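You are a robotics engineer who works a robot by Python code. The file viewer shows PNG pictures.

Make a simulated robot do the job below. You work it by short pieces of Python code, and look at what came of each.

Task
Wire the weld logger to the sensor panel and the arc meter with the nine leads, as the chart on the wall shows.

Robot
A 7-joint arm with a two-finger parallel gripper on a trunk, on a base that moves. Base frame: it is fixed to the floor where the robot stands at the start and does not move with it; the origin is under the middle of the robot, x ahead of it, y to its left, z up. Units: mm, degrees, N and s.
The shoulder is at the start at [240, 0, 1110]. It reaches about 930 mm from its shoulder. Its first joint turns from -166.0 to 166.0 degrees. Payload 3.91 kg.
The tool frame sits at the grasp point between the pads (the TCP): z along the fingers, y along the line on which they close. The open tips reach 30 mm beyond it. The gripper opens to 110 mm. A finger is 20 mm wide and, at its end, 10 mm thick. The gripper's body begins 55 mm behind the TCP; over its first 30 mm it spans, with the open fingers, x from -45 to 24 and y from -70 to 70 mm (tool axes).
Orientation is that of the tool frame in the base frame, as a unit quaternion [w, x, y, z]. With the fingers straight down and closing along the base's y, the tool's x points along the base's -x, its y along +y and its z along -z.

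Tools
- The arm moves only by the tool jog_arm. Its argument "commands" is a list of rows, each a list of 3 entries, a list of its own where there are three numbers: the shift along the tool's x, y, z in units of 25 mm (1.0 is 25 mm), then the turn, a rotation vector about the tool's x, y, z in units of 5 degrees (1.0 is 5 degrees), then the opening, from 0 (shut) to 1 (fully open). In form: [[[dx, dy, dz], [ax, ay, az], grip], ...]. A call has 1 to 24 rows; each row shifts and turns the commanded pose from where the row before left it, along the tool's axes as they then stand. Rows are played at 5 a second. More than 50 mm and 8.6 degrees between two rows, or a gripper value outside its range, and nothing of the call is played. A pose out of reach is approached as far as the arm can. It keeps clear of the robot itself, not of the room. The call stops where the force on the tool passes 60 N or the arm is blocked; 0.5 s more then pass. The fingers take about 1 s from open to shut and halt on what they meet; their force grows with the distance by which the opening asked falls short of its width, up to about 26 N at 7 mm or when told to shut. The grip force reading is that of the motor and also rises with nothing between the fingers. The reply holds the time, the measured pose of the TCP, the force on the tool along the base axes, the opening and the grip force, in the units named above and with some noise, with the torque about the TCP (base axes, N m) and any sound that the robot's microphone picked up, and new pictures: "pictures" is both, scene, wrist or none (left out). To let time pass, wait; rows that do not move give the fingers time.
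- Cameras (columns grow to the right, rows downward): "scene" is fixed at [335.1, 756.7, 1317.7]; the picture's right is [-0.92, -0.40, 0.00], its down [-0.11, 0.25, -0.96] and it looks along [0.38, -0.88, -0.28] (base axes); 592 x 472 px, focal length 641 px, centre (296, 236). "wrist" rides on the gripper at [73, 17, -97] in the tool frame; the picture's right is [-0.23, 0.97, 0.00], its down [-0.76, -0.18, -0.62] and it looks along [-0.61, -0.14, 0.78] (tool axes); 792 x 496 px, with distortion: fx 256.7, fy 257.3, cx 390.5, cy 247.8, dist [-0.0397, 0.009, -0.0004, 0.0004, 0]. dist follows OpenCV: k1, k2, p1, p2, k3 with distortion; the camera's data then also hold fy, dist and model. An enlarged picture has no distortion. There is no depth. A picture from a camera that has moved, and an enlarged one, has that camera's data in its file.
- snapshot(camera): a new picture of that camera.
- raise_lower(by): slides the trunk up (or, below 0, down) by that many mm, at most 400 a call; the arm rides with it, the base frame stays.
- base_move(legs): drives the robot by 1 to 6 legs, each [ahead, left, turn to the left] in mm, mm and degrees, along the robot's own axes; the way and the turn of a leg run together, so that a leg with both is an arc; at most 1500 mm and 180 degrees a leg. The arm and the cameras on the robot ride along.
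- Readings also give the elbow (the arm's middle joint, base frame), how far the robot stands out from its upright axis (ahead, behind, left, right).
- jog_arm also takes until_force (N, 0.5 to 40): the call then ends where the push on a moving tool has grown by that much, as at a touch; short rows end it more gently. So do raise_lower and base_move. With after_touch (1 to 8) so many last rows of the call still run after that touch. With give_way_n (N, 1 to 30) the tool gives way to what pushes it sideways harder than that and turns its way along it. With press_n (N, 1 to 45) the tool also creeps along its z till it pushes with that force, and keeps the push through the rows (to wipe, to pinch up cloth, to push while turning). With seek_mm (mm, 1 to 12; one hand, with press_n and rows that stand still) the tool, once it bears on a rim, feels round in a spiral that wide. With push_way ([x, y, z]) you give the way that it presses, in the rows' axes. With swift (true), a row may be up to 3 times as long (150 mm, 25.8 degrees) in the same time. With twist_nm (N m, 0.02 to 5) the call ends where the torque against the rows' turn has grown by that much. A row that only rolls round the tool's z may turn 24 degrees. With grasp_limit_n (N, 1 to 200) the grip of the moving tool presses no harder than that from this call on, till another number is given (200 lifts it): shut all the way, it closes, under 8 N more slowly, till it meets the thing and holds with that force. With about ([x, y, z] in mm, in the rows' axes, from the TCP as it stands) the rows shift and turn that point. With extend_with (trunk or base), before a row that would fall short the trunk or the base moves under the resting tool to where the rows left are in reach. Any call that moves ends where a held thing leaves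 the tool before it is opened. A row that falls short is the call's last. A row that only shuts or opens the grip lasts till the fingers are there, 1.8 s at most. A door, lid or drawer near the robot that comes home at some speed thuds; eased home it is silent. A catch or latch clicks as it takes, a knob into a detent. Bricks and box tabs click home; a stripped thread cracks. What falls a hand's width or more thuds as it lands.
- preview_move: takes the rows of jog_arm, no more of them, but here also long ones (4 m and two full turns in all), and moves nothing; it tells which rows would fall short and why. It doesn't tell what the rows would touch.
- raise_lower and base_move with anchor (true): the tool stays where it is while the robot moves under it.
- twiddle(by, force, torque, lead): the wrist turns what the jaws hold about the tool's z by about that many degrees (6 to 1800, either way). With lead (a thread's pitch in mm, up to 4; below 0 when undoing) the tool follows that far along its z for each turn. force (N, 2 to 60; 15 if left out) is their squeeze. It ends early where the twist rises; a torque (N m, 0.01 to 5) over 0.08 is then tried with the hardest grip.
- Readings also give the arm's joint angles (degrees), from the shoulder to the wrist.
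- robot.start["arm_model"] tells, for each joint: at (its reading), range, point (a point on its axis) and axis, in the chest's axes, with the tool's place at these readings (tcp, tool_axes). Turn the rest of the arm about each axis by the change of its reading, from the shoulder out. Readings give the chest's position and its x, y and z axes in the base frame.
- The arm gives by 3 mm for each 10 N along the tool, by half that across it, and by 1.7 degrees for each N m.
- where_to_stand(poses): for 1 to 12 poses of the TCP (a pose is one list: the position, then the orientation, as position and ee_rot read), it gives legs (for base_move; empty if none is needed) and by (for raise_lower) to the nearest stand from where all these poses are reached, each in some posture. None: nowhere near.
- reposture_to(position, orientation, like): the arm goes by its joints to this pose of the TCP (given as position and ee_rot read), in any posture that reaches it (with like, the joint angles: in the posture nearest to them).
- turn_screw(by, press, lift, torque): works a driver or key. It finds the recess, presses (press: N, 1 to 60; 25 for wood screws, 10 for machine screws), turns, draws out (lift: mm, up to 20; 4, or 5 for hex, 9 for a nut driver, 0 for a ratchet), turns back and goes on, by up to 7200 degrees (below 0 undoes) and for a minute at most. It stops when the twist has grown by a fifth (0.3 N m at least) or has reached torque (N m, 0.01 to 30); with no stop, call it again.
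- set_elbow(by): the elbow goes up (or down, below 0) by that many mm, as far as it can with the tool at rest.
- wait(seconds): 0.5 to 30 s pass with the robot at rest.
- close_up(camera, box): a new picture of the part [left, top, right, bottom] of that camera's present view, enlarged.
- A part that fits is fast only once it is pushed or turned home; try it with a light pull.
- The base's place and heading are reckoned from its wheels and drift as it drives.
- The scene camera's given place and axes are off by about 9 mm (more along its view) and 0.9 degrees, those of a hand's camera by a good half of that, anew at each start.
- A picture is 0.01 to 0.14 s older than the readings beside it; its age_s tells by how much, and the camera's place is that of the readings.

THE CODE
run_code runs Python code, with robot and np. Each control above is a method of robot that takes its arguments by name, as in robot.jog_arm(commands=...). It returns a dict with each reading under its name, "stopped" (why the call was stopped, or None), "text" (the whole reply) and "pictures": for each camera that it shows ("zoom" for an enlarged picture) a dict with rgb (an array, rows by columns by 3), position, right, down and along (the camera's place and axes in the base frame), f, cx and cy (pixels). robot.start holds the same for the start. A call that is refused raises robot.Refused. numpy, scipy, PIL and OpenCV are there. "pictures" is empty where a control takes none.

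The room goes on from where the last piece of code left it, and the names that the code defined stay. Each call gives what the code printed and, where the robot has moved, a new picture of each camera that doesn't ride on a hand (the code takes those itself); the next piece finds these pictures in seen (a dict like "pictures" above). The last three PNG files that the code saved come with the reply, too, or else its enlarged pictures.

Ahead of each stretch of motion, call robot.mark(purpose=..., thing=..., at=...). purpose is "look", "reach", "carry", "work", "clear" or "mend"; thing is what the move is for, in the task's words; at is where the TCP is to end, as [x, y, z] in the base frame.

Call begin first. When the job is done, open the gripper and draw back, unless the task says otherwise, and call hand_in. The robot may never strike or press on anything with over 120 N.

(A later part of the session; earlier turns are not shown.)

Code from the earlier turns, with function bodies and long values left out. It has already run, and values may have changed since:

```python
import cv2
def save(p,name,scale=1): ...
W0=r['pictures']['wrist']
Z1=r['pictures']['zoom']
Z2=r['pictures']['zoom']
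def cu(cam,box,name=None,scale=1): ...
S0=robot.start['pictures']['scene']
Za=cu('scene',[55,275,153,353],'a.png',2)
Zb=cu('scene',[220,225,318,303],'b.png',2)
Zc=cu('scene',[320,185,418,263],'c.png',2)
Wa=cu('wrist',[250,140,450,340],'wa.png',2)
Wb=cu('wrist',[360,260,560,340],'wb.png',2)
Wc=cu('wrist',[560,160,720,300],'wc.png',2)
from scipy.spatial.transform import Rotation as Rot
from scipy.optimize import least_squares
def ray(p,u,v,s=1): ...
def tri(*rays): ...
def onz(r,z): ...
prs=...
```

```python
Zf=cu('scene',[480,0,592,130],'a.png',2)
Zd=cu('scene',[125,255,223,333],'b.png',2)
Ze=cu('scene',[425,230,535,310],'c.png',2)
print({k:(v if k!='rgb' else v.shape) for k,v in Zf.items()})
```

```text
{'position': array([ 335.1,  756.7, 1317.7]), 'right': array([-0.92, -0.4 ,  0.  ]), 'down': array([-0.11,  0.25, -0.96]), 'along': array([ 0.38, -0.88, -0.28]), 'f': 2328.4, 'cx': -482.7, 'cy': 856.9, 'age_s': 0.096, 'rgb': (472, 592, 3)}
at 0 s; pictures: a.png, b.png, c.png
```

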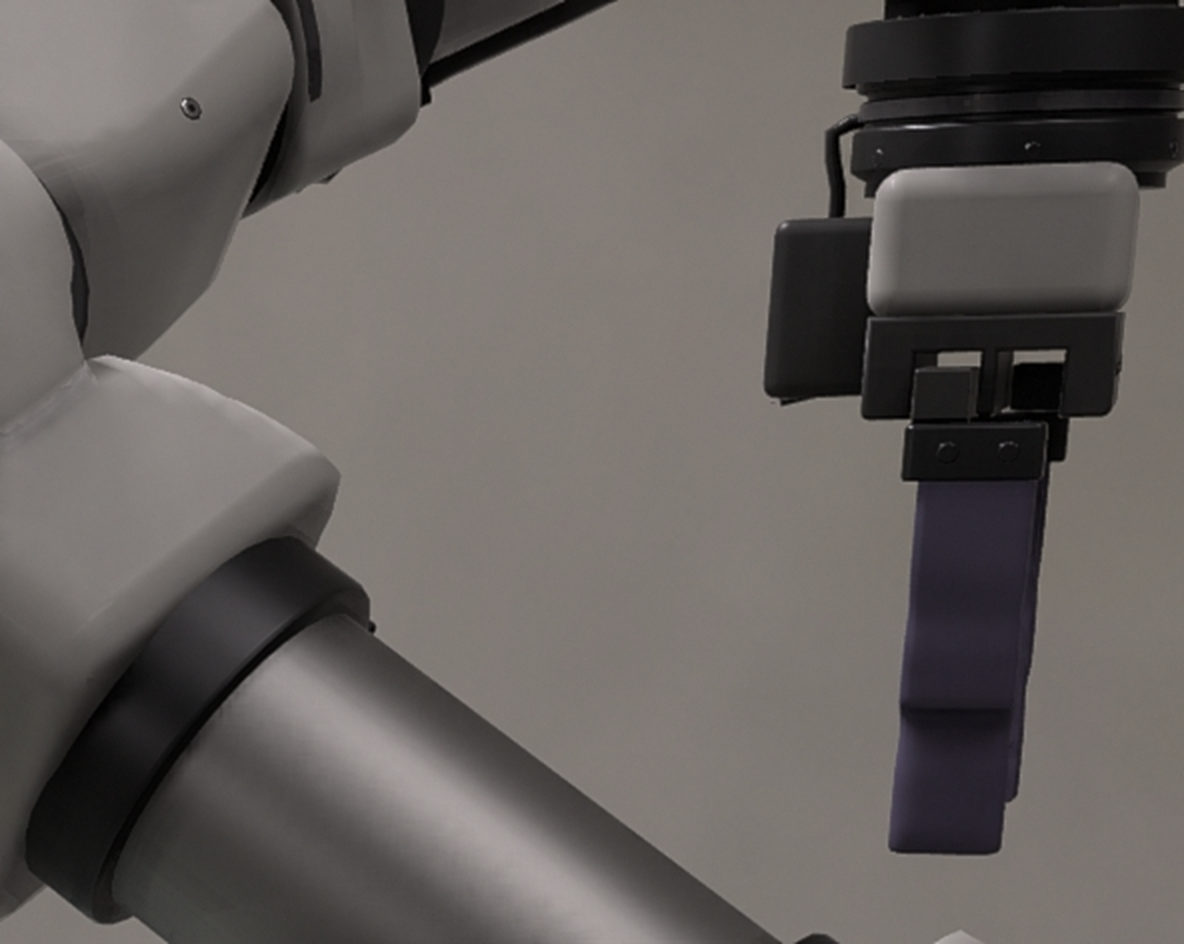

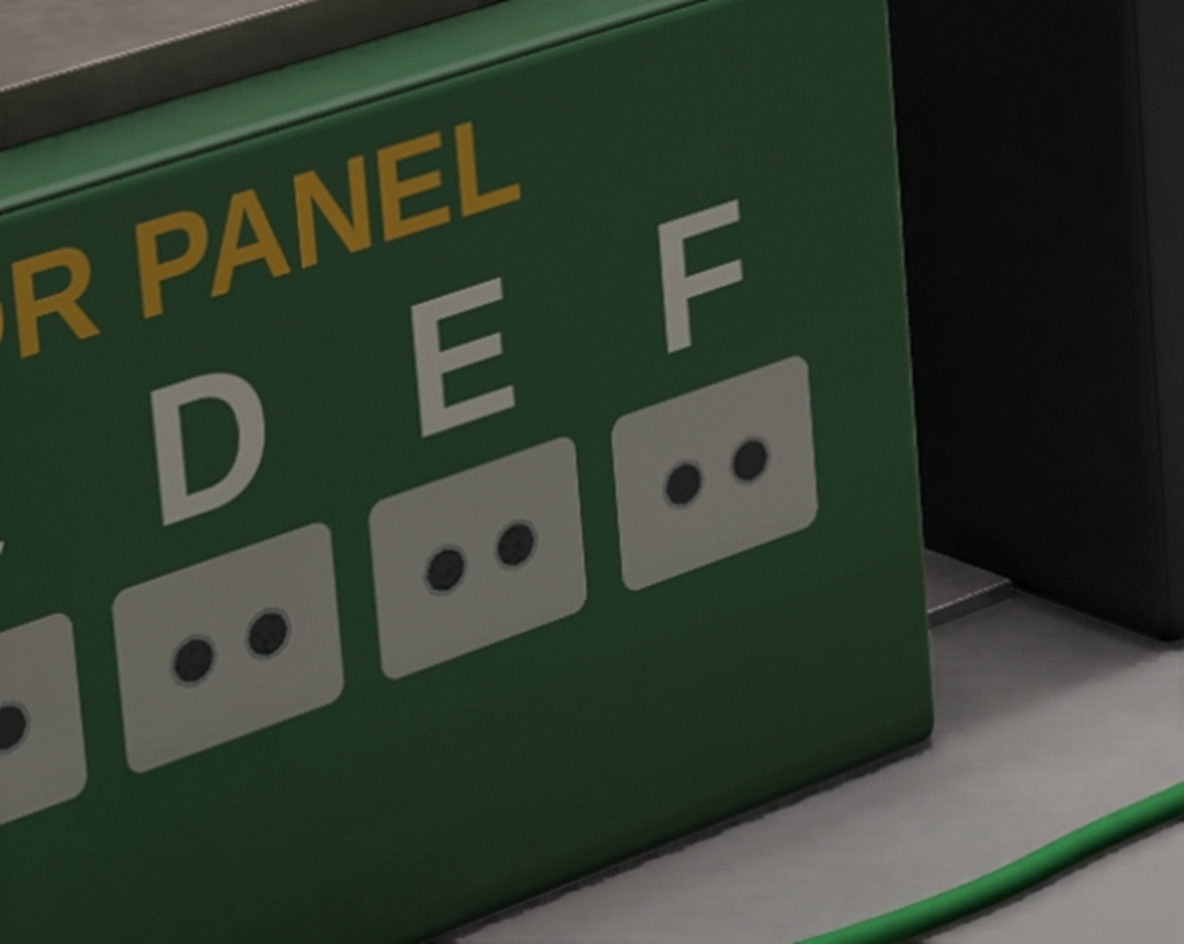

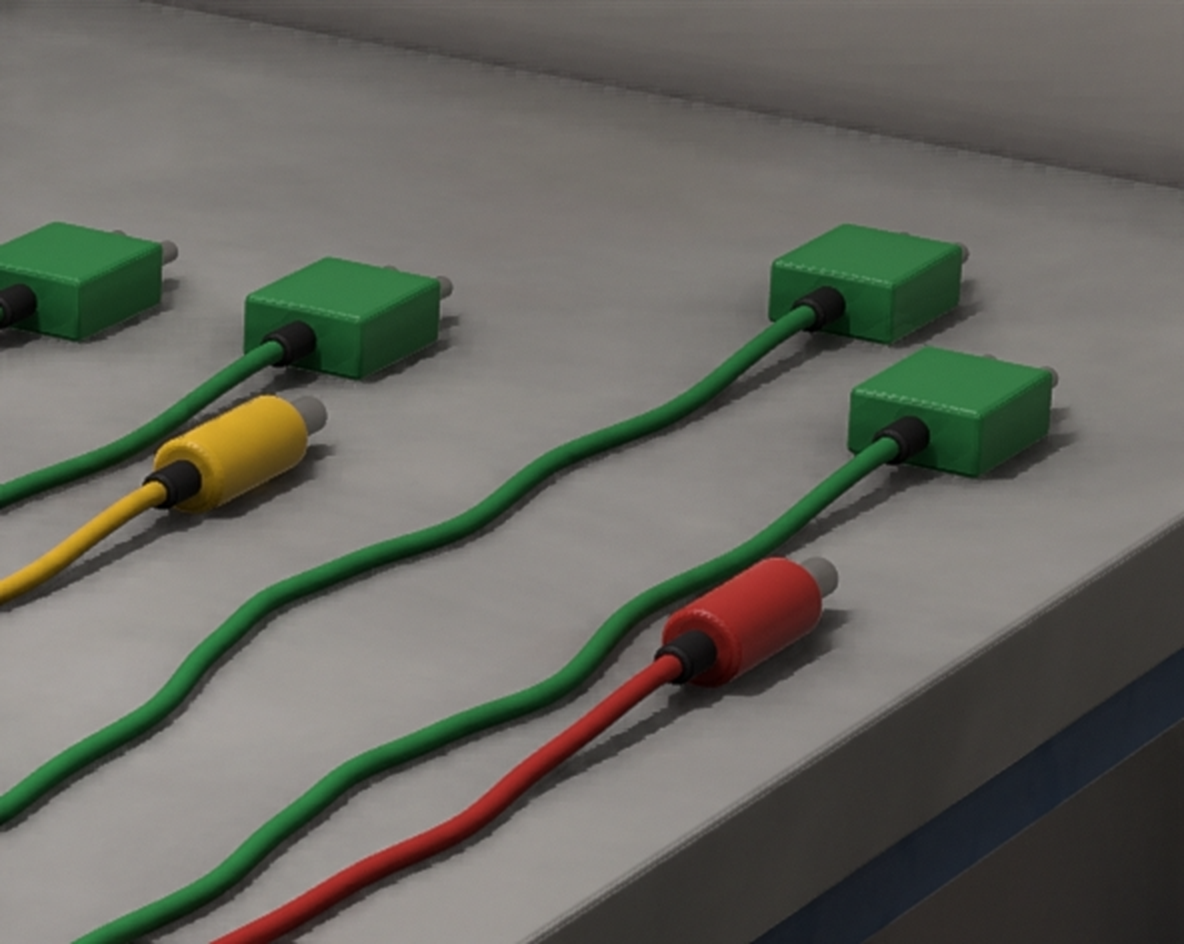

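```python
def camRT(p,corr):
    R=np.array([p['right'],p['down'],p['along']],float).T
    U,_,Vt=np.linalg.svd(R);R=U@Vt
    o=np.array(p['position'],float)+R@corr[:3]
    return R@Rot.from_rotvec(np.radians(corr[3:6])).as_matrix(),o
def iswrist(p): return np.linalg.norm(np.array(p['position'])-S0['position'])>1
CAL={'s':np.zeros(6),'w':np.zeros(6)}
def proj(p,X,corr=None):
    if corr is None: corr=CAL['w' if iswrist(p) else 's']
    R,o=camRT(p,corr); c=(np.atleast_2d(X)-o)@R
    x=c[:,0]/c[:,2];y=c[:,1]/c[:,2]
    if p.get('dist') is not None:
        k1,k2,p1,p2,k3=p['dist'];r2=x*x+y*y;g=1+k1*r2+k2*r2*r2+k3*r2**3
        x,y=x*g+2*p1*x*y+p2*(r2+2*x*x),y*g+p1*(r2+2*y*y)+2*p2*x*y
    return np.stack([p['f']*x+p['cx'],p.get('fy',p['f'])*y+p['cy']],1).squeeze()
def cray(p,u,v,s=1):
    R,o=camRT(p,CAL['w' if iswrist(p) else 's'])
    q=dict(p);q['position']=o;q['right'],q['down'],q['along']=R.T
    return ray(q,u,v,s)
def qR(q): return Rot.from_quat([q[1],q[2],q[3],q[0]]).as_matrix()
def blob(p,u,v,rad):
    g=p['rgb'].astype(float).mean(2)
    for it in range(3):
        yy,xx=np.mgrid[0:g.shape[0],0:g.shape[1]]
        m=(xx+.5-u)**2+(yy+.5-v)**2<rad**2
        vals=g[m];lo,hi=np.percentile(vals,5),np.percentile(vals,90)
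        w=np.clip((hi-0.25*(hi-lo)-g)/(0.5*(hi-lo)),0,1)*m
        u=(w*(xx+.5)).sum()/w.sum();v=(w*(yy+.5)).sum()/w.sum()
    return u,v
# socket model
SOCK={**{k:('P',-i) for i,k in enumerate('ABCDEF')},**{k:('L',-i) for i,k in enumerate(['1','2','3','4','5','6','LV','LA','LG'])},**{k:('M',-i) for i,k in enumerate(['MG','MV','MA'])}}
G=dict(yaw=-18.5,zs=960,pitch=38,hs=11,Pu=450,Pn=827,Lu=142,Ln=827,Mu=-300,Mn=827,zt=910,ph=13)
def axes(g=None):
    g=g or G;a=np.radians(g['yaw']);return np.array([np.cos(a),np.sin(a),0]),np.array([-np.sin(a),np.cos(a),0])
def B(n,u,z,g=None):
    N,U=axes(g);return N*n+U*u+np.array([0,0,z])
def toB(X):
    N,U=axes();X=np.array(X);return np.array([X@N,X@U,X[...,2]]).T
def hole(name,g=None):
    g=g or G
    off=0
    if name[-1] in 'lr': off=g['hs']/2*(1 if name[-1]=='l' else -1);name=name[:-1]
    b,i=SOCK[name]
    return B(g[b+'n'],g[b+'u']+i*g['pitch']+off,g['zs'],g)
OBS=[] # (pic,name,u,v)
def addh(p,d,rad):
    for k,(u,v) in d.items():
        a,b=blob(p,u/2,v/2,rad); OBS.append((p,k,a,b))
        if np.hypot(a-u/2,b-v/2)>2: print('moved',k,a*2,b*2,u,v)
addh(Za,{'Al':(190,722),'Ar':(280,690),'Bl':(490,615),'Br':(573,585),'Cl':(773,514),'Cr':(851,486),'Dl':(1039,418),'Dr':(1114,392)},19)
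addh(Zd,{'El':(445,570),'Er':(515,545),'Fl':(683,484),'Fr':(750,460)},17)
addh(Zb,{'1l':(175,616),'1r':(232,597),'2l':(369,548),'2r':(424,528),'3l':(554,481),'3r':(606,463),'4l':(731,417),'4r':(781,400),'5l':(900,358),'5r':(947,340),'6l':(1061,299),'6r':(1106,283)},13)
addh(Zc,{'LV':(30,718),'LA':(176,666),'LG':(316,616),'MG':(789,446),'MV':(906,404),'MA':(1018,364)},16)
addh(Wa,{'LG':(984,803),'LA':(1063,808),'LV':(1142,813),'MG':(685,786),'MV':(602,782),'MA':(520,777)},8)
addh(Wb,{'6l':(612,530),'6r':(577,528),'5l':(737,538),'5r':(701,535),'4l':(859,545),'4r':(823,542),'3l':(982,552),'3r':(945,550)},8)
TOP=[prs[k] for k in prs if k.startswith('g')]
TOP+= [((Ze,960,249),(Wa,388,232)),((Ze,890,282),(Wa,481,237)),((Ze,771,260),(Wa,485,297)),((Ze,848,223),(Wa,397,291)),
 ((Ze,1051,372),(Wa,545,125)),((Ze,979,420),(Wa,640,131)),((Ze,850,396),(Wa,643,198)),((Ze,926,347),(Wa,553,192))]
T0=(np.array(robot.start['position']),qR(robot.start['ee_rot']))
FIX=[(Zf,T0[0]+T0[1]@[-10,63,30],890/2,853/2,3),(Zf,T0[0]+T0[1]@[10,63,30],1001/2,853/2,3),(Zf,T0[0]+T0[1]@[10,-55,30],1016/2,799/2,3),
     (Wa,T0[0]+T0[1]@[10,-55,30],520/2,402/2,4),(Wa,T0[0]+T0[1]@[-10,-55,30],591/2,530/2,4)]
def solve(verbose=True):
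    keys=list(G)
    tp0=np.array([tri(cray(*a,2),cray(*b,2))[0][:2] for a,b in TOP]).ravel()
    x0=np.r_[CAL['s'],CAL['w'],[G[k] for k in keys],tp0]
    def f(x,parts=False):
        cs,cw=x[:6],x[6:12];g=dict(zip(keys,x[12:12+len(keys)]));tp=x[12+len(keys):].reshape(-1,2)
        c=lambda p:cw if iswrist(p) else cs
        r1=[(proj(p,hole(k,g),c(p))-[u,v])/max(0.7,(p['f']/np.linalg.norm(hole(k,g)-p['position'])*0.3 if iswrist(p) else 0)) for p,k,u,v in OBS]
        r2=[(proj(p,[*t,g['zt']+g['ph']],c(p))-[u/2,v/2])/1.5 for t,pr in zip(tp,TOP) for p,u,v in pr]
        r3=[(proj(p,X,c(p))-[u,v])/s for p,X,u,v,s in FIX]
        pri=np.r_[cs/[6,6,10,.6,.6,.6],cw/[3,3,5,.35,.35,.35],(g['ph']-13)/.01]
        if parts: return r1,r2,r3
        return np.r_[np.ravel(r1),np.ravel(r2),np.ravel(r3),pri]
    s=least_squares(f,x0,loss='soft_l1',f_scale=2)
    CAL['s']=s.x[:6];CAL['w']=s.x[6:12];G.update(dict(zip(keys,s.x[12:12+len(keys)])))
    sd=np.sqrt(np.diag(np.linalg.inv(s.jac.T@s.jac)))
    if verbose:
        print(CAL);print({k:(round(float(G[k]),2),round(float(e),2)) for k,e in zip(keys,sd[12:])})
        print([round(float(np.sqrt(np.mean(np.square(r)))),2) for r in f(s.x,True)])
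    return f(s.x,True)
res=solve();print(np.array(res[2]))
```

```text
{'s': array([ 4.03,  2.28, -7.62, -0.38, -0.18,  0.96]), 'w': array([-1.81, -1.12,  6.01, -0.1 , -0.26,  0.29])}
{'yaw': (-18.6, 0.24), 'zs': (948.95, 2.58), 'pitch': (37.82, 0.32), 'hs': (10.92, 0.13), 'Pu': (437.92, 5.61), 'Pn': (833.79, 3.31), 'Lu': (136.23, 3.48), 'Ln': (833.89, 3.28), 'Mu': (-305.66, 2.68), 'Mn': (833.9, 3.31), 'zt': (900.21, 2.69), 'ph': (13.0, 0.01)}
[0.11, 0.47, 0.38]
[[ 0.29 -0.26]
 [-0.41  0.16]
 [-0.56  0.1 ]
 [-0.45 -0.74]
 [ 0.16  0.13]]
at 0 s; pictures: none, as the robot has not moved
```

```python
def ortho(ps,z,nr=(480,860),ur=(-480,560),res=1.5,grid=50):
    us=np.arange(ur[1],ur[0],-1/res)-.5/res;ns=np.arange(nr[1],nr[0],-1/res)-.5/res
    UU,NN=np.meshgrid(us,ns);N,U=axes()
    X=NN.reshape(-1,1)*N+UU.reshape(-1,1)*U+[0,0,z]
    out=np.zeros((*UU.shape,3),np.uint8)
    for p in ps:
        uv=proj(p,X).reshape(*UU.shape,2).astype(np.float32)-.5
        R,o=camRT(p,np.zeros(6));c=((X-o)@R).reshape(*UU.shape,3)
        im=cv2.remap(p['rgb'],uv[...,0],uv[...,1],cv2.INTER_CUBIC)
        m=(uv[...,0]>0)&(uv[...,1]>0)&(uv[...,0]<p['rgb'].shape[1]-1)&(uv[...,1]<p['rgb'].shape[0]-1)&(c[...,2]>0.3*np.linalg.norm(c,axis=2))
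        out[m]=im[m]
    if grid:
        for u in np.arange(np.ceil(ur[0]/grid)*grid,ur[1],grid):
            x=int((ur[1]-u)*res);out[:,min(x,out.shape[1]-1)]=out[:,min(x,out.shape[1]-1)]*.7+np.array([255,255,0])*.3;cv2.putText(out,str(int(u)),(x+2,12),0,.4,(255,255,255),1)
        for n in np.arange(np.ceil(nr[0]/grid)*grid,nr[1],grid):
            y=min(int((nr[1]-n)*res),out.shape[0]-1);out[y]=out[y]*.7+np.array([255,255,0])*.3;cv2.putText(out,str(int(n)),(2,y-2),0,.4,(255,255,255),1)
    return out
def scene_tiles():
    return [cu('scene',b) for b in ([0,270,240,461],[180,250,420,441],[340,185,580,376])]
T=scene_tiles()
save(ortho([S0]+T,G['zt']+7),'a.png'); save(ortho([W0,Wa,Wb,Wc],G['zt']+7),'b.png')
for k in SOCK: print(k,toB(hole(k)),hole(k))
```

```text
A [833.79 437.92 948.95] [929.92 149.12 948.95]
B [833.79 400.1  948.95] [917.85 113.27 948.95]
C [833.79 362.28 948.95] [905.79  77.42 948.95]
D [833.79 324.45 948.95] [893.72  41.58 948.95]
E [833.79 286.63 948.95] [881.66   5.73 948.95]
F [833.79 248.81 948.95] [869.6  -30.12 948.95]
1 [833.89 136.23 948.95] [ 833.79 -136.85  948.95]
2 [833.89  98.41 948.95] [ 821.72 -172.7   948.95]
3 [833.89  60.58 948.95] [ 809.66 -208.54  948.95]
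4 [833.89  22.76 948.95] [ 797.6  -244.39  948.95]
5 [833.89 -15.06 948.95] [ 785.53 -280.24  948.95]
6 [833.89 -52.89 948.95] [ 773.47 -316.09  948.95]
LV [833.89 -90.71 948.95] [ 761.4  -351.94  948.95]
LA [ 833.89 -128.53  948.95] [ 749.34 -387.79  948.95]
LG [ 833.89 -166.36  948.95] [ 737.28 -423.63  948.95]
MG [ 833.9  -305.66  948.95] [ 692.86 -555.66  948.95]
MV [ 833.9  -343.48  948.95] [ 680.79 -591.51  948.95]
MA [ 833.9  -381.3   948.95] [ 668.73 -627.36  948.95]
at 0 s; pictures: a.png, b.png
```

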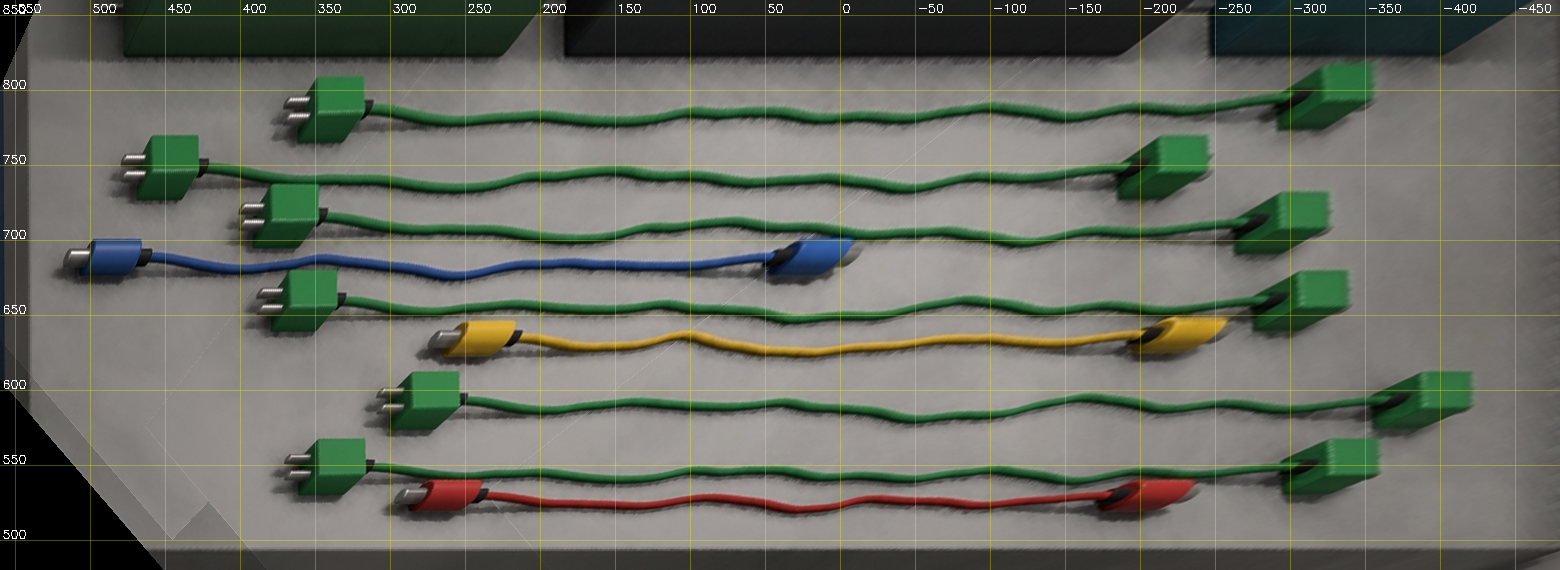

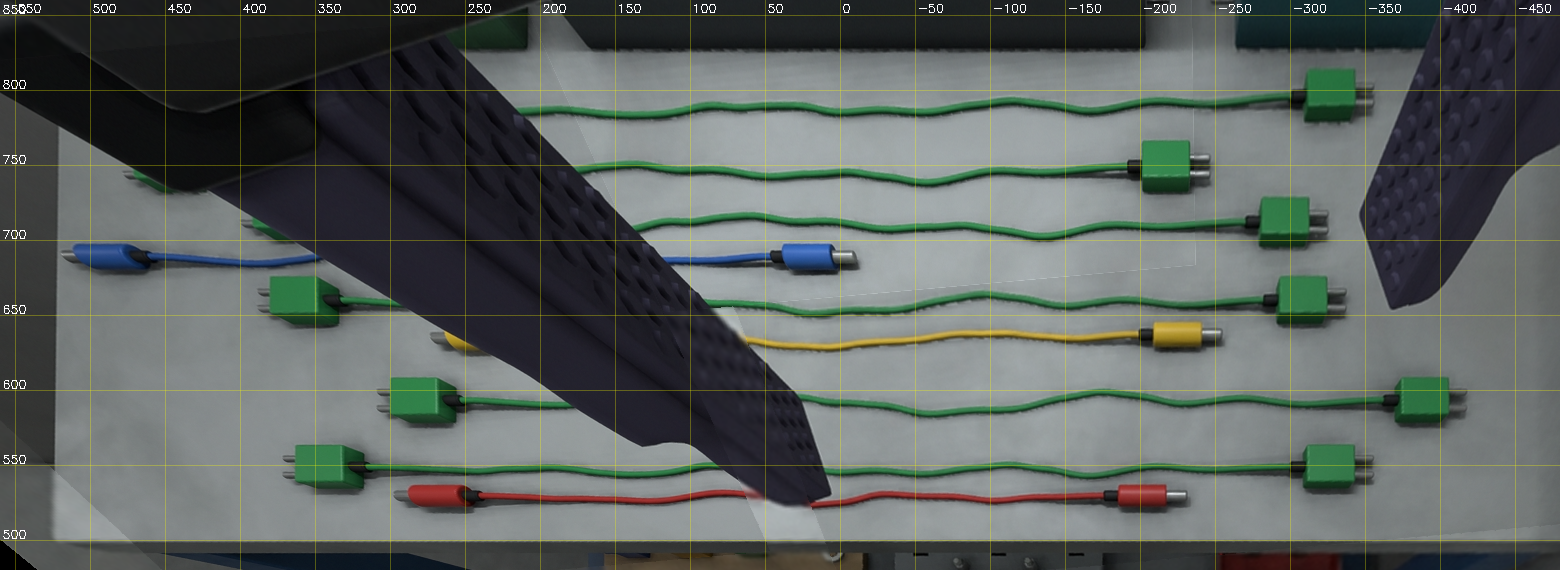

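```python
def toolray(p,u,v,T,s=1):
    o,d=cray(p,u,v,s);return T[1].T@(o-T[0]),T[1].T@d
def onax(r,ax,val):
    o,d=r;return o+d*(val-o[ax])/d[ax]
for nm,(u,v) in {'rail lowL':(372,700),'rail lowR':(1258,577),'rail upL':(273,860),'rail upR':(1427,760),'grey L':(255,905),'grey R':(1440,805)}.items():
    print(nm,onax(toolray(W0,u,v,T0,2),0,24))
for nm,(u,v) in {'tip in':(520,402),'tip out':(468,407),'a':(440,425),'b':(368,555),'c':(335,578),'d':(298,593),'e':(200,745),'f':(50,970)}.items():
    print(nm,onax(toolray(Wa,u,v,T0,2),0,10))
for nm,(u,v) in {'tip in':(1003,352),'tip out':(1040,352),'b':(1082,398),'d':(1117,400),'e':(1180,470),'f':(1255,552),'mount':(1293,549),'m2':(1352,607)}.items():
    print(nm,onax(toolray(W0,u,v,T0,2),0,10))
for nm,(u,v) in {'rail bl':(863,417),'rail br':(1112,415),'rail tl':(866,318),'grey tl':(880,170),'grey br':(1128,305),'motor bl':(765,392),'motor tl':(778,222),'mount bl':(902,480),'mount tr':(1047,424),'step':(902,709)}.items():
    print(nm,onax(toolray(Zf,u,v,T0,2),1,62),onax(toolray(Zf,u,v,T0,2),1,10))
p=cu('wrist',[480,150,760,400],'a.png',2)
```

```text
rail lowL [ 24.   -51.34 -56.58]
rail lowR [ 24.    53.23 -57.17]
rail upL [ 24.   -50.62 -74.72]
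rail upR [ 24.    52.83 -75.04]
grey L [ 24.   -49.15 -78.55]
grey R [ 24.    51.13 -77.87]
tip in [ 10.   -54.05  28.42]
tip out [ 10.   -60.97  29.9 ]
a [ 10.   -63.4   27.08]
b [ 10.   -62.33   3.85]
c [ 10.   -64.63   1.03]
d [ 10.   -68.    -0.26]
e [ 10.   -67.82 -19.6 ]
f [ 10.   -68.07 -40.66]
tip in [10.   56.58 28.02]
tip out [10.   63.91 24.16]
b [10.   63.5   1.48]
d [10.   68.82 -1.6 ]
e [ 10.    67.45 -24.65]
f [ 10.    66.56 -43.21]
mount [ 10.    70.97 -43.72]
m2 [ 10.    70.59 -53.42]
rail bl [-22.9   62.   -54.78] [-25.35  10.   -53.79]
rail br [ 22.45  62.   -54.69] [ 22.3  10.  -53.7]
rail tl [-23.99  62.   -73.61] [-26.5   10.   -73.58]
grey tl [ -23.86   62.   -101.35] [ -26.36   10.   -102.73]
grey br [ 23.25  62.   -75.17] [ 23.14  10.   -75.22]
motor bl [-41.64  62.   -59.78] [-45.04  10.   -59.04]
motor tl [-41.88  62.   -92.12] [-45.3   10.   -93.03]
mount bl [-14.6   62.   -42.65] [-16.63  10.   -41.04]
mount tr [ 10.93  62.   -53.11] [ 10.19  10.   -52.04]
step [-10.62  62.     1.84] [-12.45  10.     5.71]
at 0 s; pictures: a.png
```

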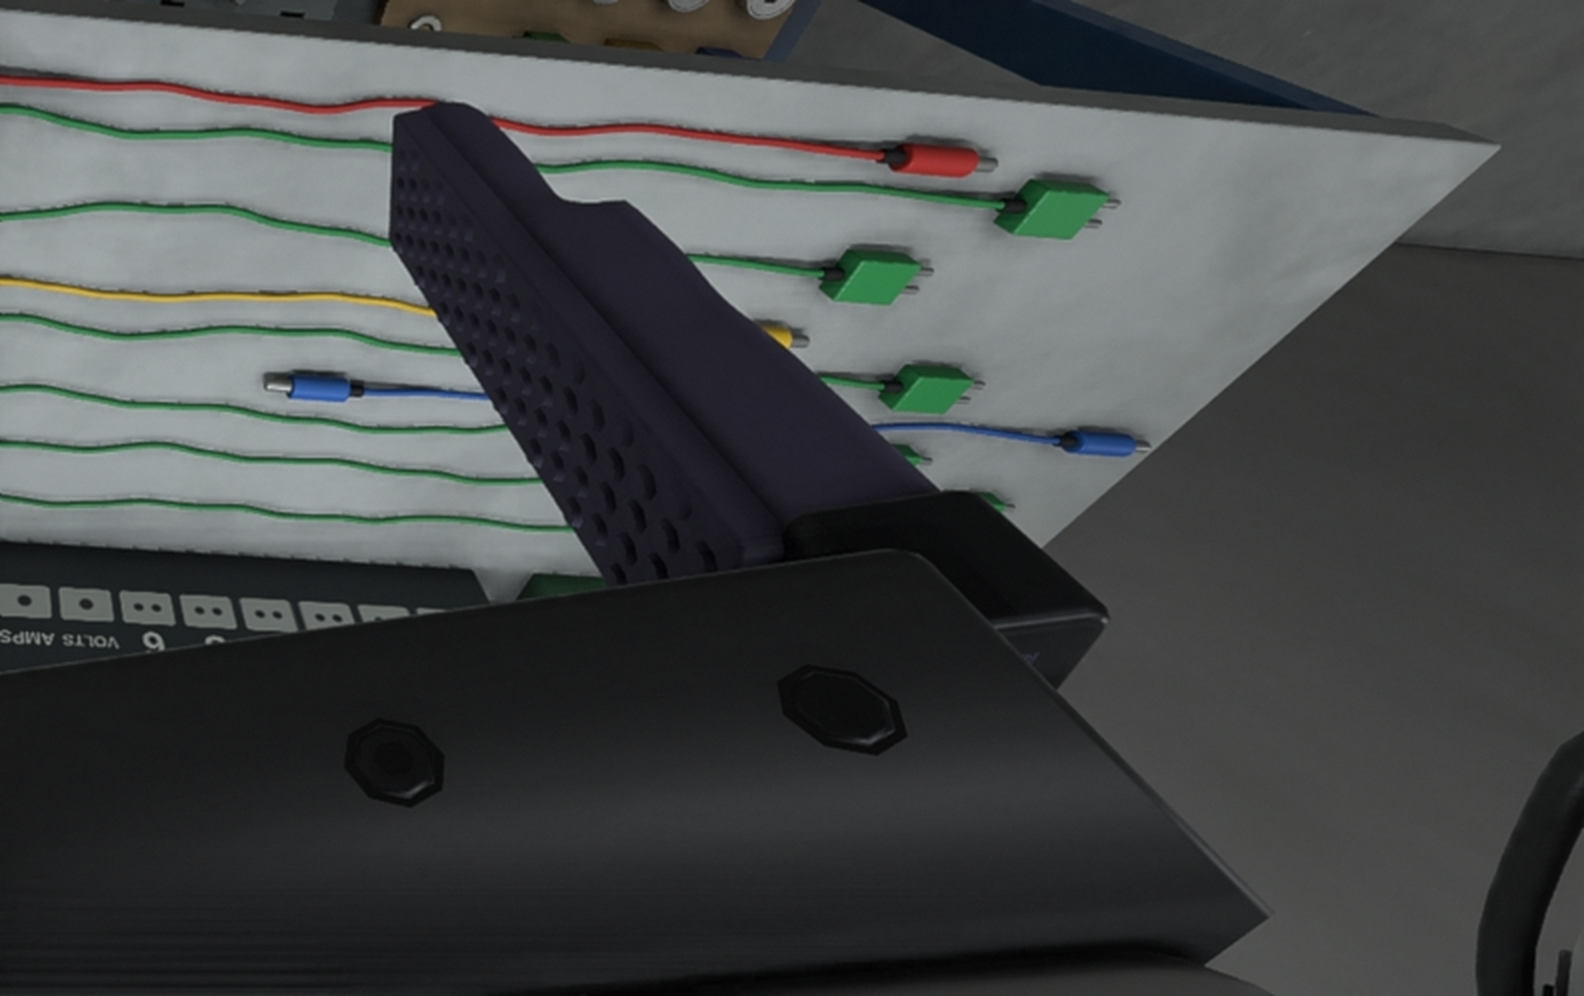

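```python
def onn(r,n):
    N,U=axes();o,d=r;return o+d*(n-o@N)/(d@N)
print('panel top edge',toB(onn(cray(Za,0,230,2),G['Pn'])),toB(onn(cray(Zd,700,2,2),G['Pn'])))
print('plate top/bottom edge', toB(onn(cray(Za,0,97,2),G['Pn']+12)),toB(onn(cray(Za,0,160,2),G['Pn']+12)))
print('logger top',toB(onn(cray(Zb,0,128,2),G['Pn'])),toB(onn(cray(Zc,441,122,2),G['Pn'])),'meter top',toB(onn(cray(Zc,655,142,2),G['Pn'])),toB(onn(cray(Zc,1137,2,2),G['Pn'])))
print('bottoms',toB(onn(cray(Zd,932,738,2),G['Pn'])),toB(onn(cray(Zc,438,838,2),G['Pn'])))
print('table corners',[toB(onz(cray(W0,u,v,2),G['zt'])) for u,v in [(400,266),(1545,374),(490,530)]])
print('chart',toB(onn(cray(S0,150,211),960)),toB(onn(cray(S0,313,175),960)))
def Rtool(yaw):
    # yaw: direction of the pins (tool -x), degrees from the bench normal, positive to the left
    return Rot.from_euler('z',G['yaw']+yaw,degrees=True).as_matrix()@np.diag([-1.,1,-1])
def quat(R):
    x,y,z,w=Rot.from_matrix(R).as_quat();return [float(w),float(x),float(y),float(z)]
ps=[(817,438,974,0),(817,-381,974,0),(817,-381,1040,0),(817,438,1040,0),(689,486,931,90),(751,447,931,90),(531,263,931,90),(530,-201,931,-90),(594,-388,931,-90),(780,-326,931,-90)]
r=robot.where_to_stand(poses=[[*map(float,B(n,u,z)),*quat(Rtool(y))] for n,u,z,y in ps]);print(r['text'])
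```

```text
panel top edge [ 833.79  457.88 1012.74] [ 833.79  246.27 1012.75]
plate top/bottom edge [ 845.79  450.11 1023.04] [ 845.79  451.05 1015.91]
logger top [ 833.79  169.17 1026.7 ] [ 833.79 -199.66 1028.15] meter top [ 833.79 -261.96 1013.43] [ 833.79 -418.4  1012.24]
bottoms [833.79 216.26 900.7 ] [ 833.79 -200.81  901.11]
table corners [array([ 501.33, -501.63,  900.21]), array([502.32, 534.01, 900.21]), array([ 792.45, -503.41,  900.21])]
chart [ 960.    212.81 1056.82] [ 960.   -211.41 1052.95]
legs: [[150.0, 0.0, 0.0], [0.0, 0.0, -15.0]]
by: -100.0
at 0 s; pictures: scene
```

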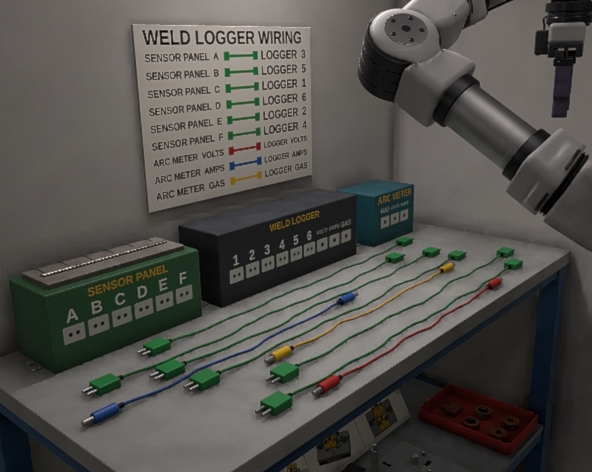

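```python
AM=robot.start['arm_model'];Q0=np.array(AM['at']);RNG=np.array(AM['range']);PT=np.array(AM['point']);AX=np.array(AM['axis']);AX/=np.linalg.norm(AX,axis=1)[:,None]
TA=np.array(AM['tool_axes']).T;U_,_,V_=np.linalg.svd(TA);TA=U_@V_
def fk(q,full=False):
    R=np.eye(3);t=np.zeros(3);pts=[];axs=[]
    for i in range(7):
        pts.append(R@PT[i]+t);axs.append(R@AX[i])
        Ri=Rot.from_rotvec(AX[i]*np.radians(q[i]-Q0[i])).as_matrix()
        t=t+R@(PT[i]-Ri@PT[i]);R=R@Ri
    if full: return R@AM['tcp']+t,R@TA,np.array(pts),np.array(axs)
    return R@AM['tcp']+t,R@TA
def ik(p,R,q,it=60,center=0.0):
    q=np.array(q,float)
    for k in range(it):
        pp,RR,pts,axs=fk(q,True)
        e=np.r_[(p-pp)/300,Rot.from_matrix(R@RR.T).as_rotvec()]
        J=np.r_[np.cross(axs,pp-pts).T/300,axs.T]
        Ji=J.T@np.linalg.inv(J@J.T+1e-4*np.eye(6))
        m=(q-RNG.mean(1))/((RNG[:,1]-RNG[:,0])/2)
        dq=Ji@e-(np.eye(7)-Ji@J)@(m**7)*center*(k<it-5)
        dq*=min(1,0.3/max(1e-9,abs(dq).max()))
        q=np.clip(q+np.degrees(dq),RNG[:,0],RNG[:,1])
    pp,RR=fk(q)
    return q,np.linalg.norm(pp-p)+5*np.degrees(np.linalg.norm(Rot.from_matrix(R@RR.T).as_rotvec()))
TILT=12.
def Rtool(yaw,tilt=TILT):
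    return Rot.from_euler('z',G['yaw']+yaw,degrees=True).as_matrix()@Rot.from_euler('y',-tilt,degrees=True).as_matrix()@np.diag([-1.,1,-1])
print(Rtool(18.6))
ps=[(818,438,946,0),(818,60,946,0),(818,-381,946,0),(689,486,903,90),(780,338,903,90),(531,263,903,90),(530,-201,903,-90),(594,-388,903,-90),(780,-326,903,-90),(689,22,903,-90)]
for bn,bu,dz in [(90,20,0),(90,20,50),(90,20,-80),(50,0,0)]:
    print('stand',bn,bu,dz)
    Rc=Rot.from_euler('z',G['yaw'],degrees=True).as_matrix();oc=B(bn+140,bu,1110+dz)
    for n,u,z,y in ps:
        R=Rtool(y);p=B(n,u,z)-30*R[:,2]
        q,e=ik(Rc.T@(p-oc),Rc.T@R,[0,110,50,90,40,100,20+y*0],it=80,center=0.3)
        print((n,u,y),np.round(q),round(e,1),'margin',np.round(np.minimum(q-RNG[:,0],RNG[:,1]-q).min()),'elbow',np.round(toB(oc+Rc@fk(q,True)[2][3])))
```

```text
[[-0.98 -0.    0.21]
 [-0.    1.    0.  ]
 [-0.21  0.   -0.98]]
stand 90 20 0
(818, 438, 0) [-82.  92.  83.  76.  89.  86. 172.] 65.7 margin 0.0 elbow [ 417.  371. 1128.]
(818, 60, 0) [-63.  98.  85. 115.  90.  84. 127.] 0.0 margin 26.0 elbow [ 521.  323. 1163.]
(818, -381, 0) [  2. 100.  92.  80.  92.  88.  98.] 0.0 margin 24.0 elbow [ 683.  -30. 1171.]
(689, 486, 90) [-95.  98.  94.  92.  95.  85.  93.] 0.0 margin 26.0 elbow [ 333.  379. 1155.]
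(780, 338, 90) [-80.  99.  95.  98.  93.  88.  72.] 0.0 margin 25.0 elbow [ 428.  364. 1166.]
(531, 263, 90) [-117.  101.   88.  146.   93.   88.   61.] 0.0 margin 1.0 elbow [ 199.  350. 1179.]
(530, -201, -90) [-34.  93.  86. 147.  90.  79. 155.] 15.1 margin 0.0 elbow [ 649.  190. 1133.]
(594, -388, -90) [ -4.  94.  89. 115.  91.  78. 158.] 0.0 margin 14.0 elbow [ 691.    9. 1133.]
(780, -326, -90) [-14.  89.  85.  95.  89.  83. 172.] 86.0 margin 0.0 elbow [ 688.   71. 1104.]
(689, 22, -90) [-72.  77.  80. 131.  87.  96. 172.] 196.7 margin 0.0 elbow [ 473.  344. 1034.]
stand 90 20 50
(818, 438, 0) [-82.  90.  88.  77.  90.  80. 172.] 65.0 margin 0.0 elbow [ 414.  372. 1161.]
(818, 60, 0) [-63.  95.  91. 116.  95.  80. 126.] 0.0 margin 29.0 elbow [ 523.  324. 1192.]
(818, -381, 0) [ 2. 96. 95. 81. 95. 85. 97.] 0.0 margin 28.0 elbow [ 686.  -29. 1196.]
(689, 486, 90) [-95.  94.  98.  92.  99.  82.  92.] 0.0 margin 30.0 elbow [ 335.  381. 1179.]
(780, 338, 90) [-79.  96.  99.  98.  97.  84.  70.] 0.0 margin 28.0 elbow [ 431.  366. 1190.]
(531, 263, 90) [-116.   99.   99.  146.  103.   84.   59.] 0.0 margin 1.0 elbow [ 207.  357. 1209.]
(530, -201, -90) [-33.  96.  98. 147.  99.  70. 153.] 15.0 margin 0.0 elbow [ 651.  183. 1196.]
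(594, -388, -90) [ -3.  93.  96. 115.  94.  72. 158.] 0.0 margin 14.0 elbow [ 691.    7. 1175.]
(780, -326, -90) [-14.  88.  92.  95.  90.  76. 172.] 87.3 margin 0.0 elbow [ 688.   72. 1147.]
(689, 22, -90) [-74.  84.  92. 131.  89.  82. 172.] 206.1 margin 0.0 elbow [ 464.  354. 1121.]
stand 90 20 -80
(818, 438, 0) [-79.  96.  76.  72.  87.  94. 172.] 70.6 margin 0.0 elbow [ 429.  365. 1078.]
(818, 60, 0) [-63. 103.  76. 111.  82.  90. 130.] 0.0 margin 21.0 elbow [ 520.  315. 1117.]
(818, -381, 0) [  3. 106.  88.  76.  87.  94. 101.] 0.0 margin 18.0 elbow [ 674.  -35. 1129.]
(689, 486, 90) [-95. 103.  88.  90.  89.  91.  95.] 0.0 margin 21.0 elbow [ 334.  372. 1113.]
(780, 338, 90) [-80. 105.  89.  96.  86.  93.  74.] 0.0 margin 19.0 elbow [ 425.  356. 1125.]
(531, 263, 90) [-119.  105.   73.  143.   79.   93.   65.] 0.0 margin 4.0 elbow [ 191.  338. 1131.]
(530, -201, -90) [-31.  92.  68. 145.  76.  90. 155.] 0.0 margin 2.0 elbow [ 654.  179. 1057.]
(594, -388, -90) [ -3.  96.  78. 113.  84.  87. 159.] 0.0 margin 13.0 elbow [ 689.    5. 1074.]
(780, -326, -90) [-12.  90.  75.  92.  87.  93. 172.] 84.7 margin 0.0 elbow [ 689.   61. 1041.]
(689, 22, -90) [-63.  71.  61. 128.  82. 114. 172.] 168.8 margin 0.0 elbow [515. 314. 929.]
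stand 50 0 0
(818, 438, 0) [-74.  92.  83.  62.  89.  86. 172.] 95.0 margin 0.0 elbow [ 426.  335. 1130.]
(818, 60, 0) [-61.  98.  86. 106.  90.  83. 134.] 0.0 margin 26.0 elbow [ 494.  294. 1160.]
(818, -381, 0) [  1.  99.  92.  75.  92.  87. 104.] 0.0 margin 25.0 elbow [ 645.  -41. 1167.]
(689, 486, 90) [-88.  97.  95.  81.  95.  85.  96.] 0.0 margin 27.0 elbow [ 337.  356. 1150.]
(780, 338, 90) [-74.  99.  96.  87.  93.  87.  77.] 0.0 margin 25.0 elbow [ 422.  333. 1161.]
(531, 263, 90) [-111.  101.   90.  138.   93.   88.   62.] 0.0 margin 9.0 elbow [ 196.  342. 1178.]
(530, -201, -90) [-40.  92.  86. 145.  89.  80. 165.] 0.0 margin 2.0 elbow [ 588.  205. 1123.]
(594, -388, -90) [ -8.  93.  88. 113.  90.  79. 165.] 0.0 margin 7.0 elbow [ 651.   18. 1128.]
(780, -326, -90) [-15.  88.  84.  89.  89.  84. 172.] 120.3 margin 0.0 elbow [ 647.   58. 1100.]
(689, 22, -90) [-70.  78.  79. 123.  87.  96. 172.] 226.9 margin 0.0 elbow [ 444.  320. 1039.]
at 0 s; pictures: none, as the robot has not moved
```

```python
for bn,bu,dz in [(30,15,0)]:
    Rc=Rot.from_euler('z',G['yaw'],degrees=True).as_matrix();oc=B(bn+140,bu,1110+dz)
    for n,u,z,y in ps+[(700,300,1120,90),(600,0,1050,-90)]:
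        R=Rtool(y);p=B(n,u,z)-30*R[:,2]
        q,e=ik(Rc.T@(p-oc),Rc.T@R,[-50,100,80,100,-90,-85,-50-y],it=80,center=0.3)
        print((n,u,y),np.round(q),round(e,1),'margin',np.round(np.minimum(q-RNG[:,0],RNG[:,1]-q).min()),'elbow',np.round(toB(oc+Rc@fk(q,True)[2][3])))
R=Rtool(90);p=B(700,300,1120)-30*R[:,2]
qg,e=ik(Rc.T@(p-oc),Rc.T@R,[-50,110,70,100,-90,-85,-120],it=80,center=0.1);print(qg,e)
C0=np.array(robot.start['chest position'])
for s in np.linspace(0,1,11):
    pp,RR,pts,_=fk(Q0+(qg-Q0)*s,True);print(np.round(pp+C0),np.round(toB(pp+C0)),RR[:,2],np.round(toB(pts[3]+C0)))
r=robot.preview_move(commands=[[[0,20,0],[0,0,0],1]]);print(r)
```

```text
(818, 438, 0) [-70.  93.  83.  60. -91. -85.  10.] 0.0 margin 30.0 elbow [ 423.  342. 1132.]
(818, 60, 0) [-57.  96.  85. 103. -88. -85. -46.] 0.0 margin 28.0 elbow [ 495.  295. 1152.]
(818, -381, 0) [  5.  97.  90.  67. -85. -89. -72.] 0.0 margin 26.0 elbow [ 623.  -51. 1155.]
(689, 486, 90) [-85.  95.  93.  80. -84. -87. -85.] 0.0 margin 28.0 elbow [ 334.  370. 1142.]
(780, 338, 90) [ -71.   97.   95.   85.  -86.  -89. -104.] 0.0 margin 26.0 elbow [ 422.  340. 1153.]
(531, 263, 90) [-106.  101.   90.  137.  -87.  -89. -121.] 0.0 margin 10.0 elbow [ 205.  365. 1176.]
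(530, -201, -90) [-38.  92.  86. 140. -92. -79. -13.] 0.0 margin 7.0 elbow [ 576.  207. 1126.]
(594, -388, -90) [ -6.  91.  87. 108. -89. -80. -12.] 0.0 margin 33.0 elbow [ 632.   20. 1119.]
(780, -326, -90) [-11.  90.  87.  82. -93. -82.  19.] 0.0 margin 33.0 elbow [ 630.   51. 1111.]
(689, 22, -90) [ -67.   92.   88.  120. -100.  -82.   38.] 0.0 margin 27.0 elbow [ 441.  334. 1123.]
(700, 300, 90) [ -81.  114.   76.   93. -104. -105. -105.] 0.0 margin 10.0 elbow [ 357.  330. 1266.]
(600, 0, -90) [ -73.  100.   65.  129. -120.  -92.   28.] 0.0 margin 18.0 elbow [ 406.  341. 1189.]
[ -80.58  114.34   76.39   93.17 -103.77 -104.51 -105.44] 6.620130503064449e-13
[ 353. -322. 1243.] [ 437. -193. 1243.] [-0. -0. -1.] [ 526.  128. 1307.]
[ 330. -345. 1258.] [ 423. -222. 1258.] [-0.42 -0.17 -0.89] [ 518.  172. 1303.]
[ 341. -379. 1312.] [ 444. -250. 1312.] [-0.67 -0.45 -0.59] [ 504.  214. 1299.]
[ 409. -405. 1384.] [ 517. -254. 1384.] [-0.62 -0.75 -0.2 ] [ 483.  254. 1295.]
[ 533. -398. 1443.] [ 632. -207. 1443.] [-0.28 -0.95  0.13] [ 456.  291. 1291.]
[ 684. -335. 1464.] [ 755. -100. 1464.] [ 0.24 -0.93  0.28] [ 424.  324. 1287.]
[ 815. -214. 1435.] [ 841.   57. 1435.] [ 0.72 -0.67  0.19] [ 387.  352. 1283.]
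[ 885.  -59. 1363.] [ 858.  226. 1363.] [ 0.96 -0.27 -0.11] [ 347.  374. 1279.]
[ 874.   94. 1272.] [ 798.  367. 1272.] [ 0.86  0.09 -0.5 ] [ 303.  391. 1275.]
[ 792.  211. 1193.] [ 683.  452. 1193.] [ 0.49  0.26 -0.83] [ 256.  400. 1271.]
[ 670.  280. 1150.] [ 545.  479. 1150.] [ 0.    0.21 -0.98] [ 209.  403. 1266.]
{'stopped': None, 'text': "would fall short: row 1 (row 1: the arm would meet the robot's body; short by 135.0 mm and 0.0 degrees; another posture of the arm reaches the last pose; with extend_with the robot looks for a place from which the rows are in reach)", 'would fall short': "row 1 (row 1: the arm would meet the robot's body; short by 135.0 mm and 0.0 degrees; another posture of the arm reaches the last pose; with extend_with the robot looks for a place from which the rows are in reach)", 'pictures': {}}
at 0 s; pictures: scene
```

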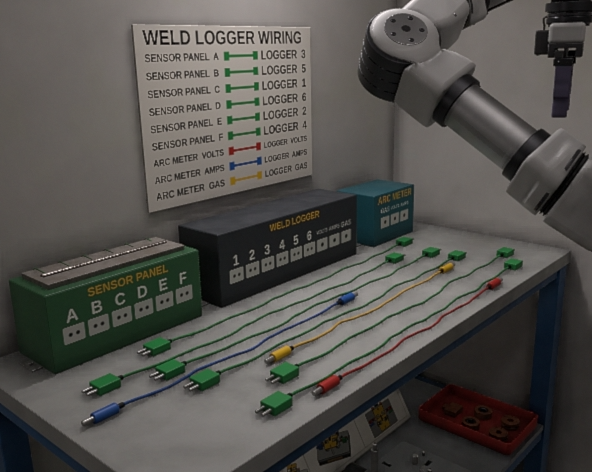

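```python
pg,Rg=fk(qg);pg=pg+C0
robot.mark(purpose='reach',thing='first green lead, left plug',at=[float(x) for x in pg])
try:
    r=robot.reposture_to(position=[float(x) for x in pg],orientation=quat(Rg),like=[float(x) for x in qg]);print(r['text'])
except robot.Refused as e: print('refused',e)
```

```text
t: 6.1
position: [669.1, 279.8, 1149.4]
ee_rot: [-0.072, 0.704, -0.703, -0.073]
contact_force: [-0.6, -0.1, -0.2]
torque: [-0.01, 0.01, -0.01]
opening: 110.0
grasp_force: 0.0
joint angles: [-80.1, 112.6, 74.8, 92.9, -102.4, -106.5, -105.7]
elbow: [329.1, 317.8, 1258.5]
trunk travel left (down, up): [-625.0, 57.0]
robot x, y, heading: [2.8, -1.3, -0.0]
stands out: [739.0, 340.0, 389.0, 340.0]
chest position: [139.6, 1.2, 1110.0]
chest axes: [[1.0, 0.0, 0.0], [0.0, 1.0, 0.0], [0.0, 0.0, 1.0]]
at 6 s; pictures: scene
```

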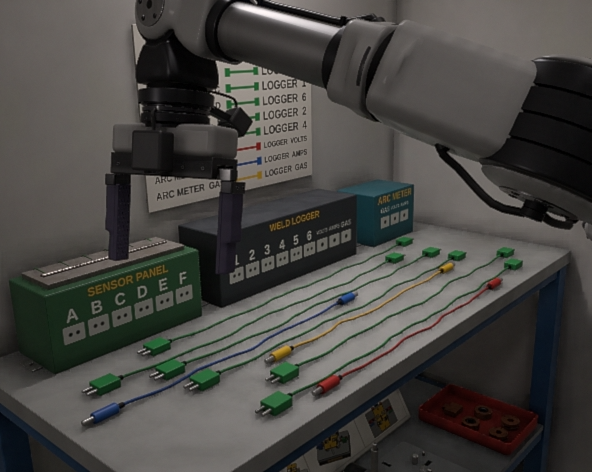

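```python
LAST=r
T1=(np.array(r['position']),qR(r['ee_rot']))
Zg=cu('scene',[90,60,280,290],'a.png',2)
r2=robot.snapshot(camera='wrist');W1=r2['pictures']['wrist'];save(W1,'b.png',2);print(r2.keys(),r2['text'])
print({k:v for k,v in W1.items() if k!='rgb'})
```

```text
dict_keys(['stopped', 'text', 'taken', 'pictures']) taken
{'position': array([ 652.4,  189. , 1229.3]), 'right': array([-0.97,  0.22,  0.05]), 'down': array([0.18, 0.62, 0.77]), 'along': array([ 0.14,  0.75, -0.64]), 'f': 256.7, 'cx': 390.5, 'cy': 247.8, 'fy': 257.3, 'dist': array([-0.04,  0.01, -0.  ,  0.  ,  0.  ]), 'model': 'radial', 'age_s': 0.038}
at 6 s; pictures: a.png, b.png
```

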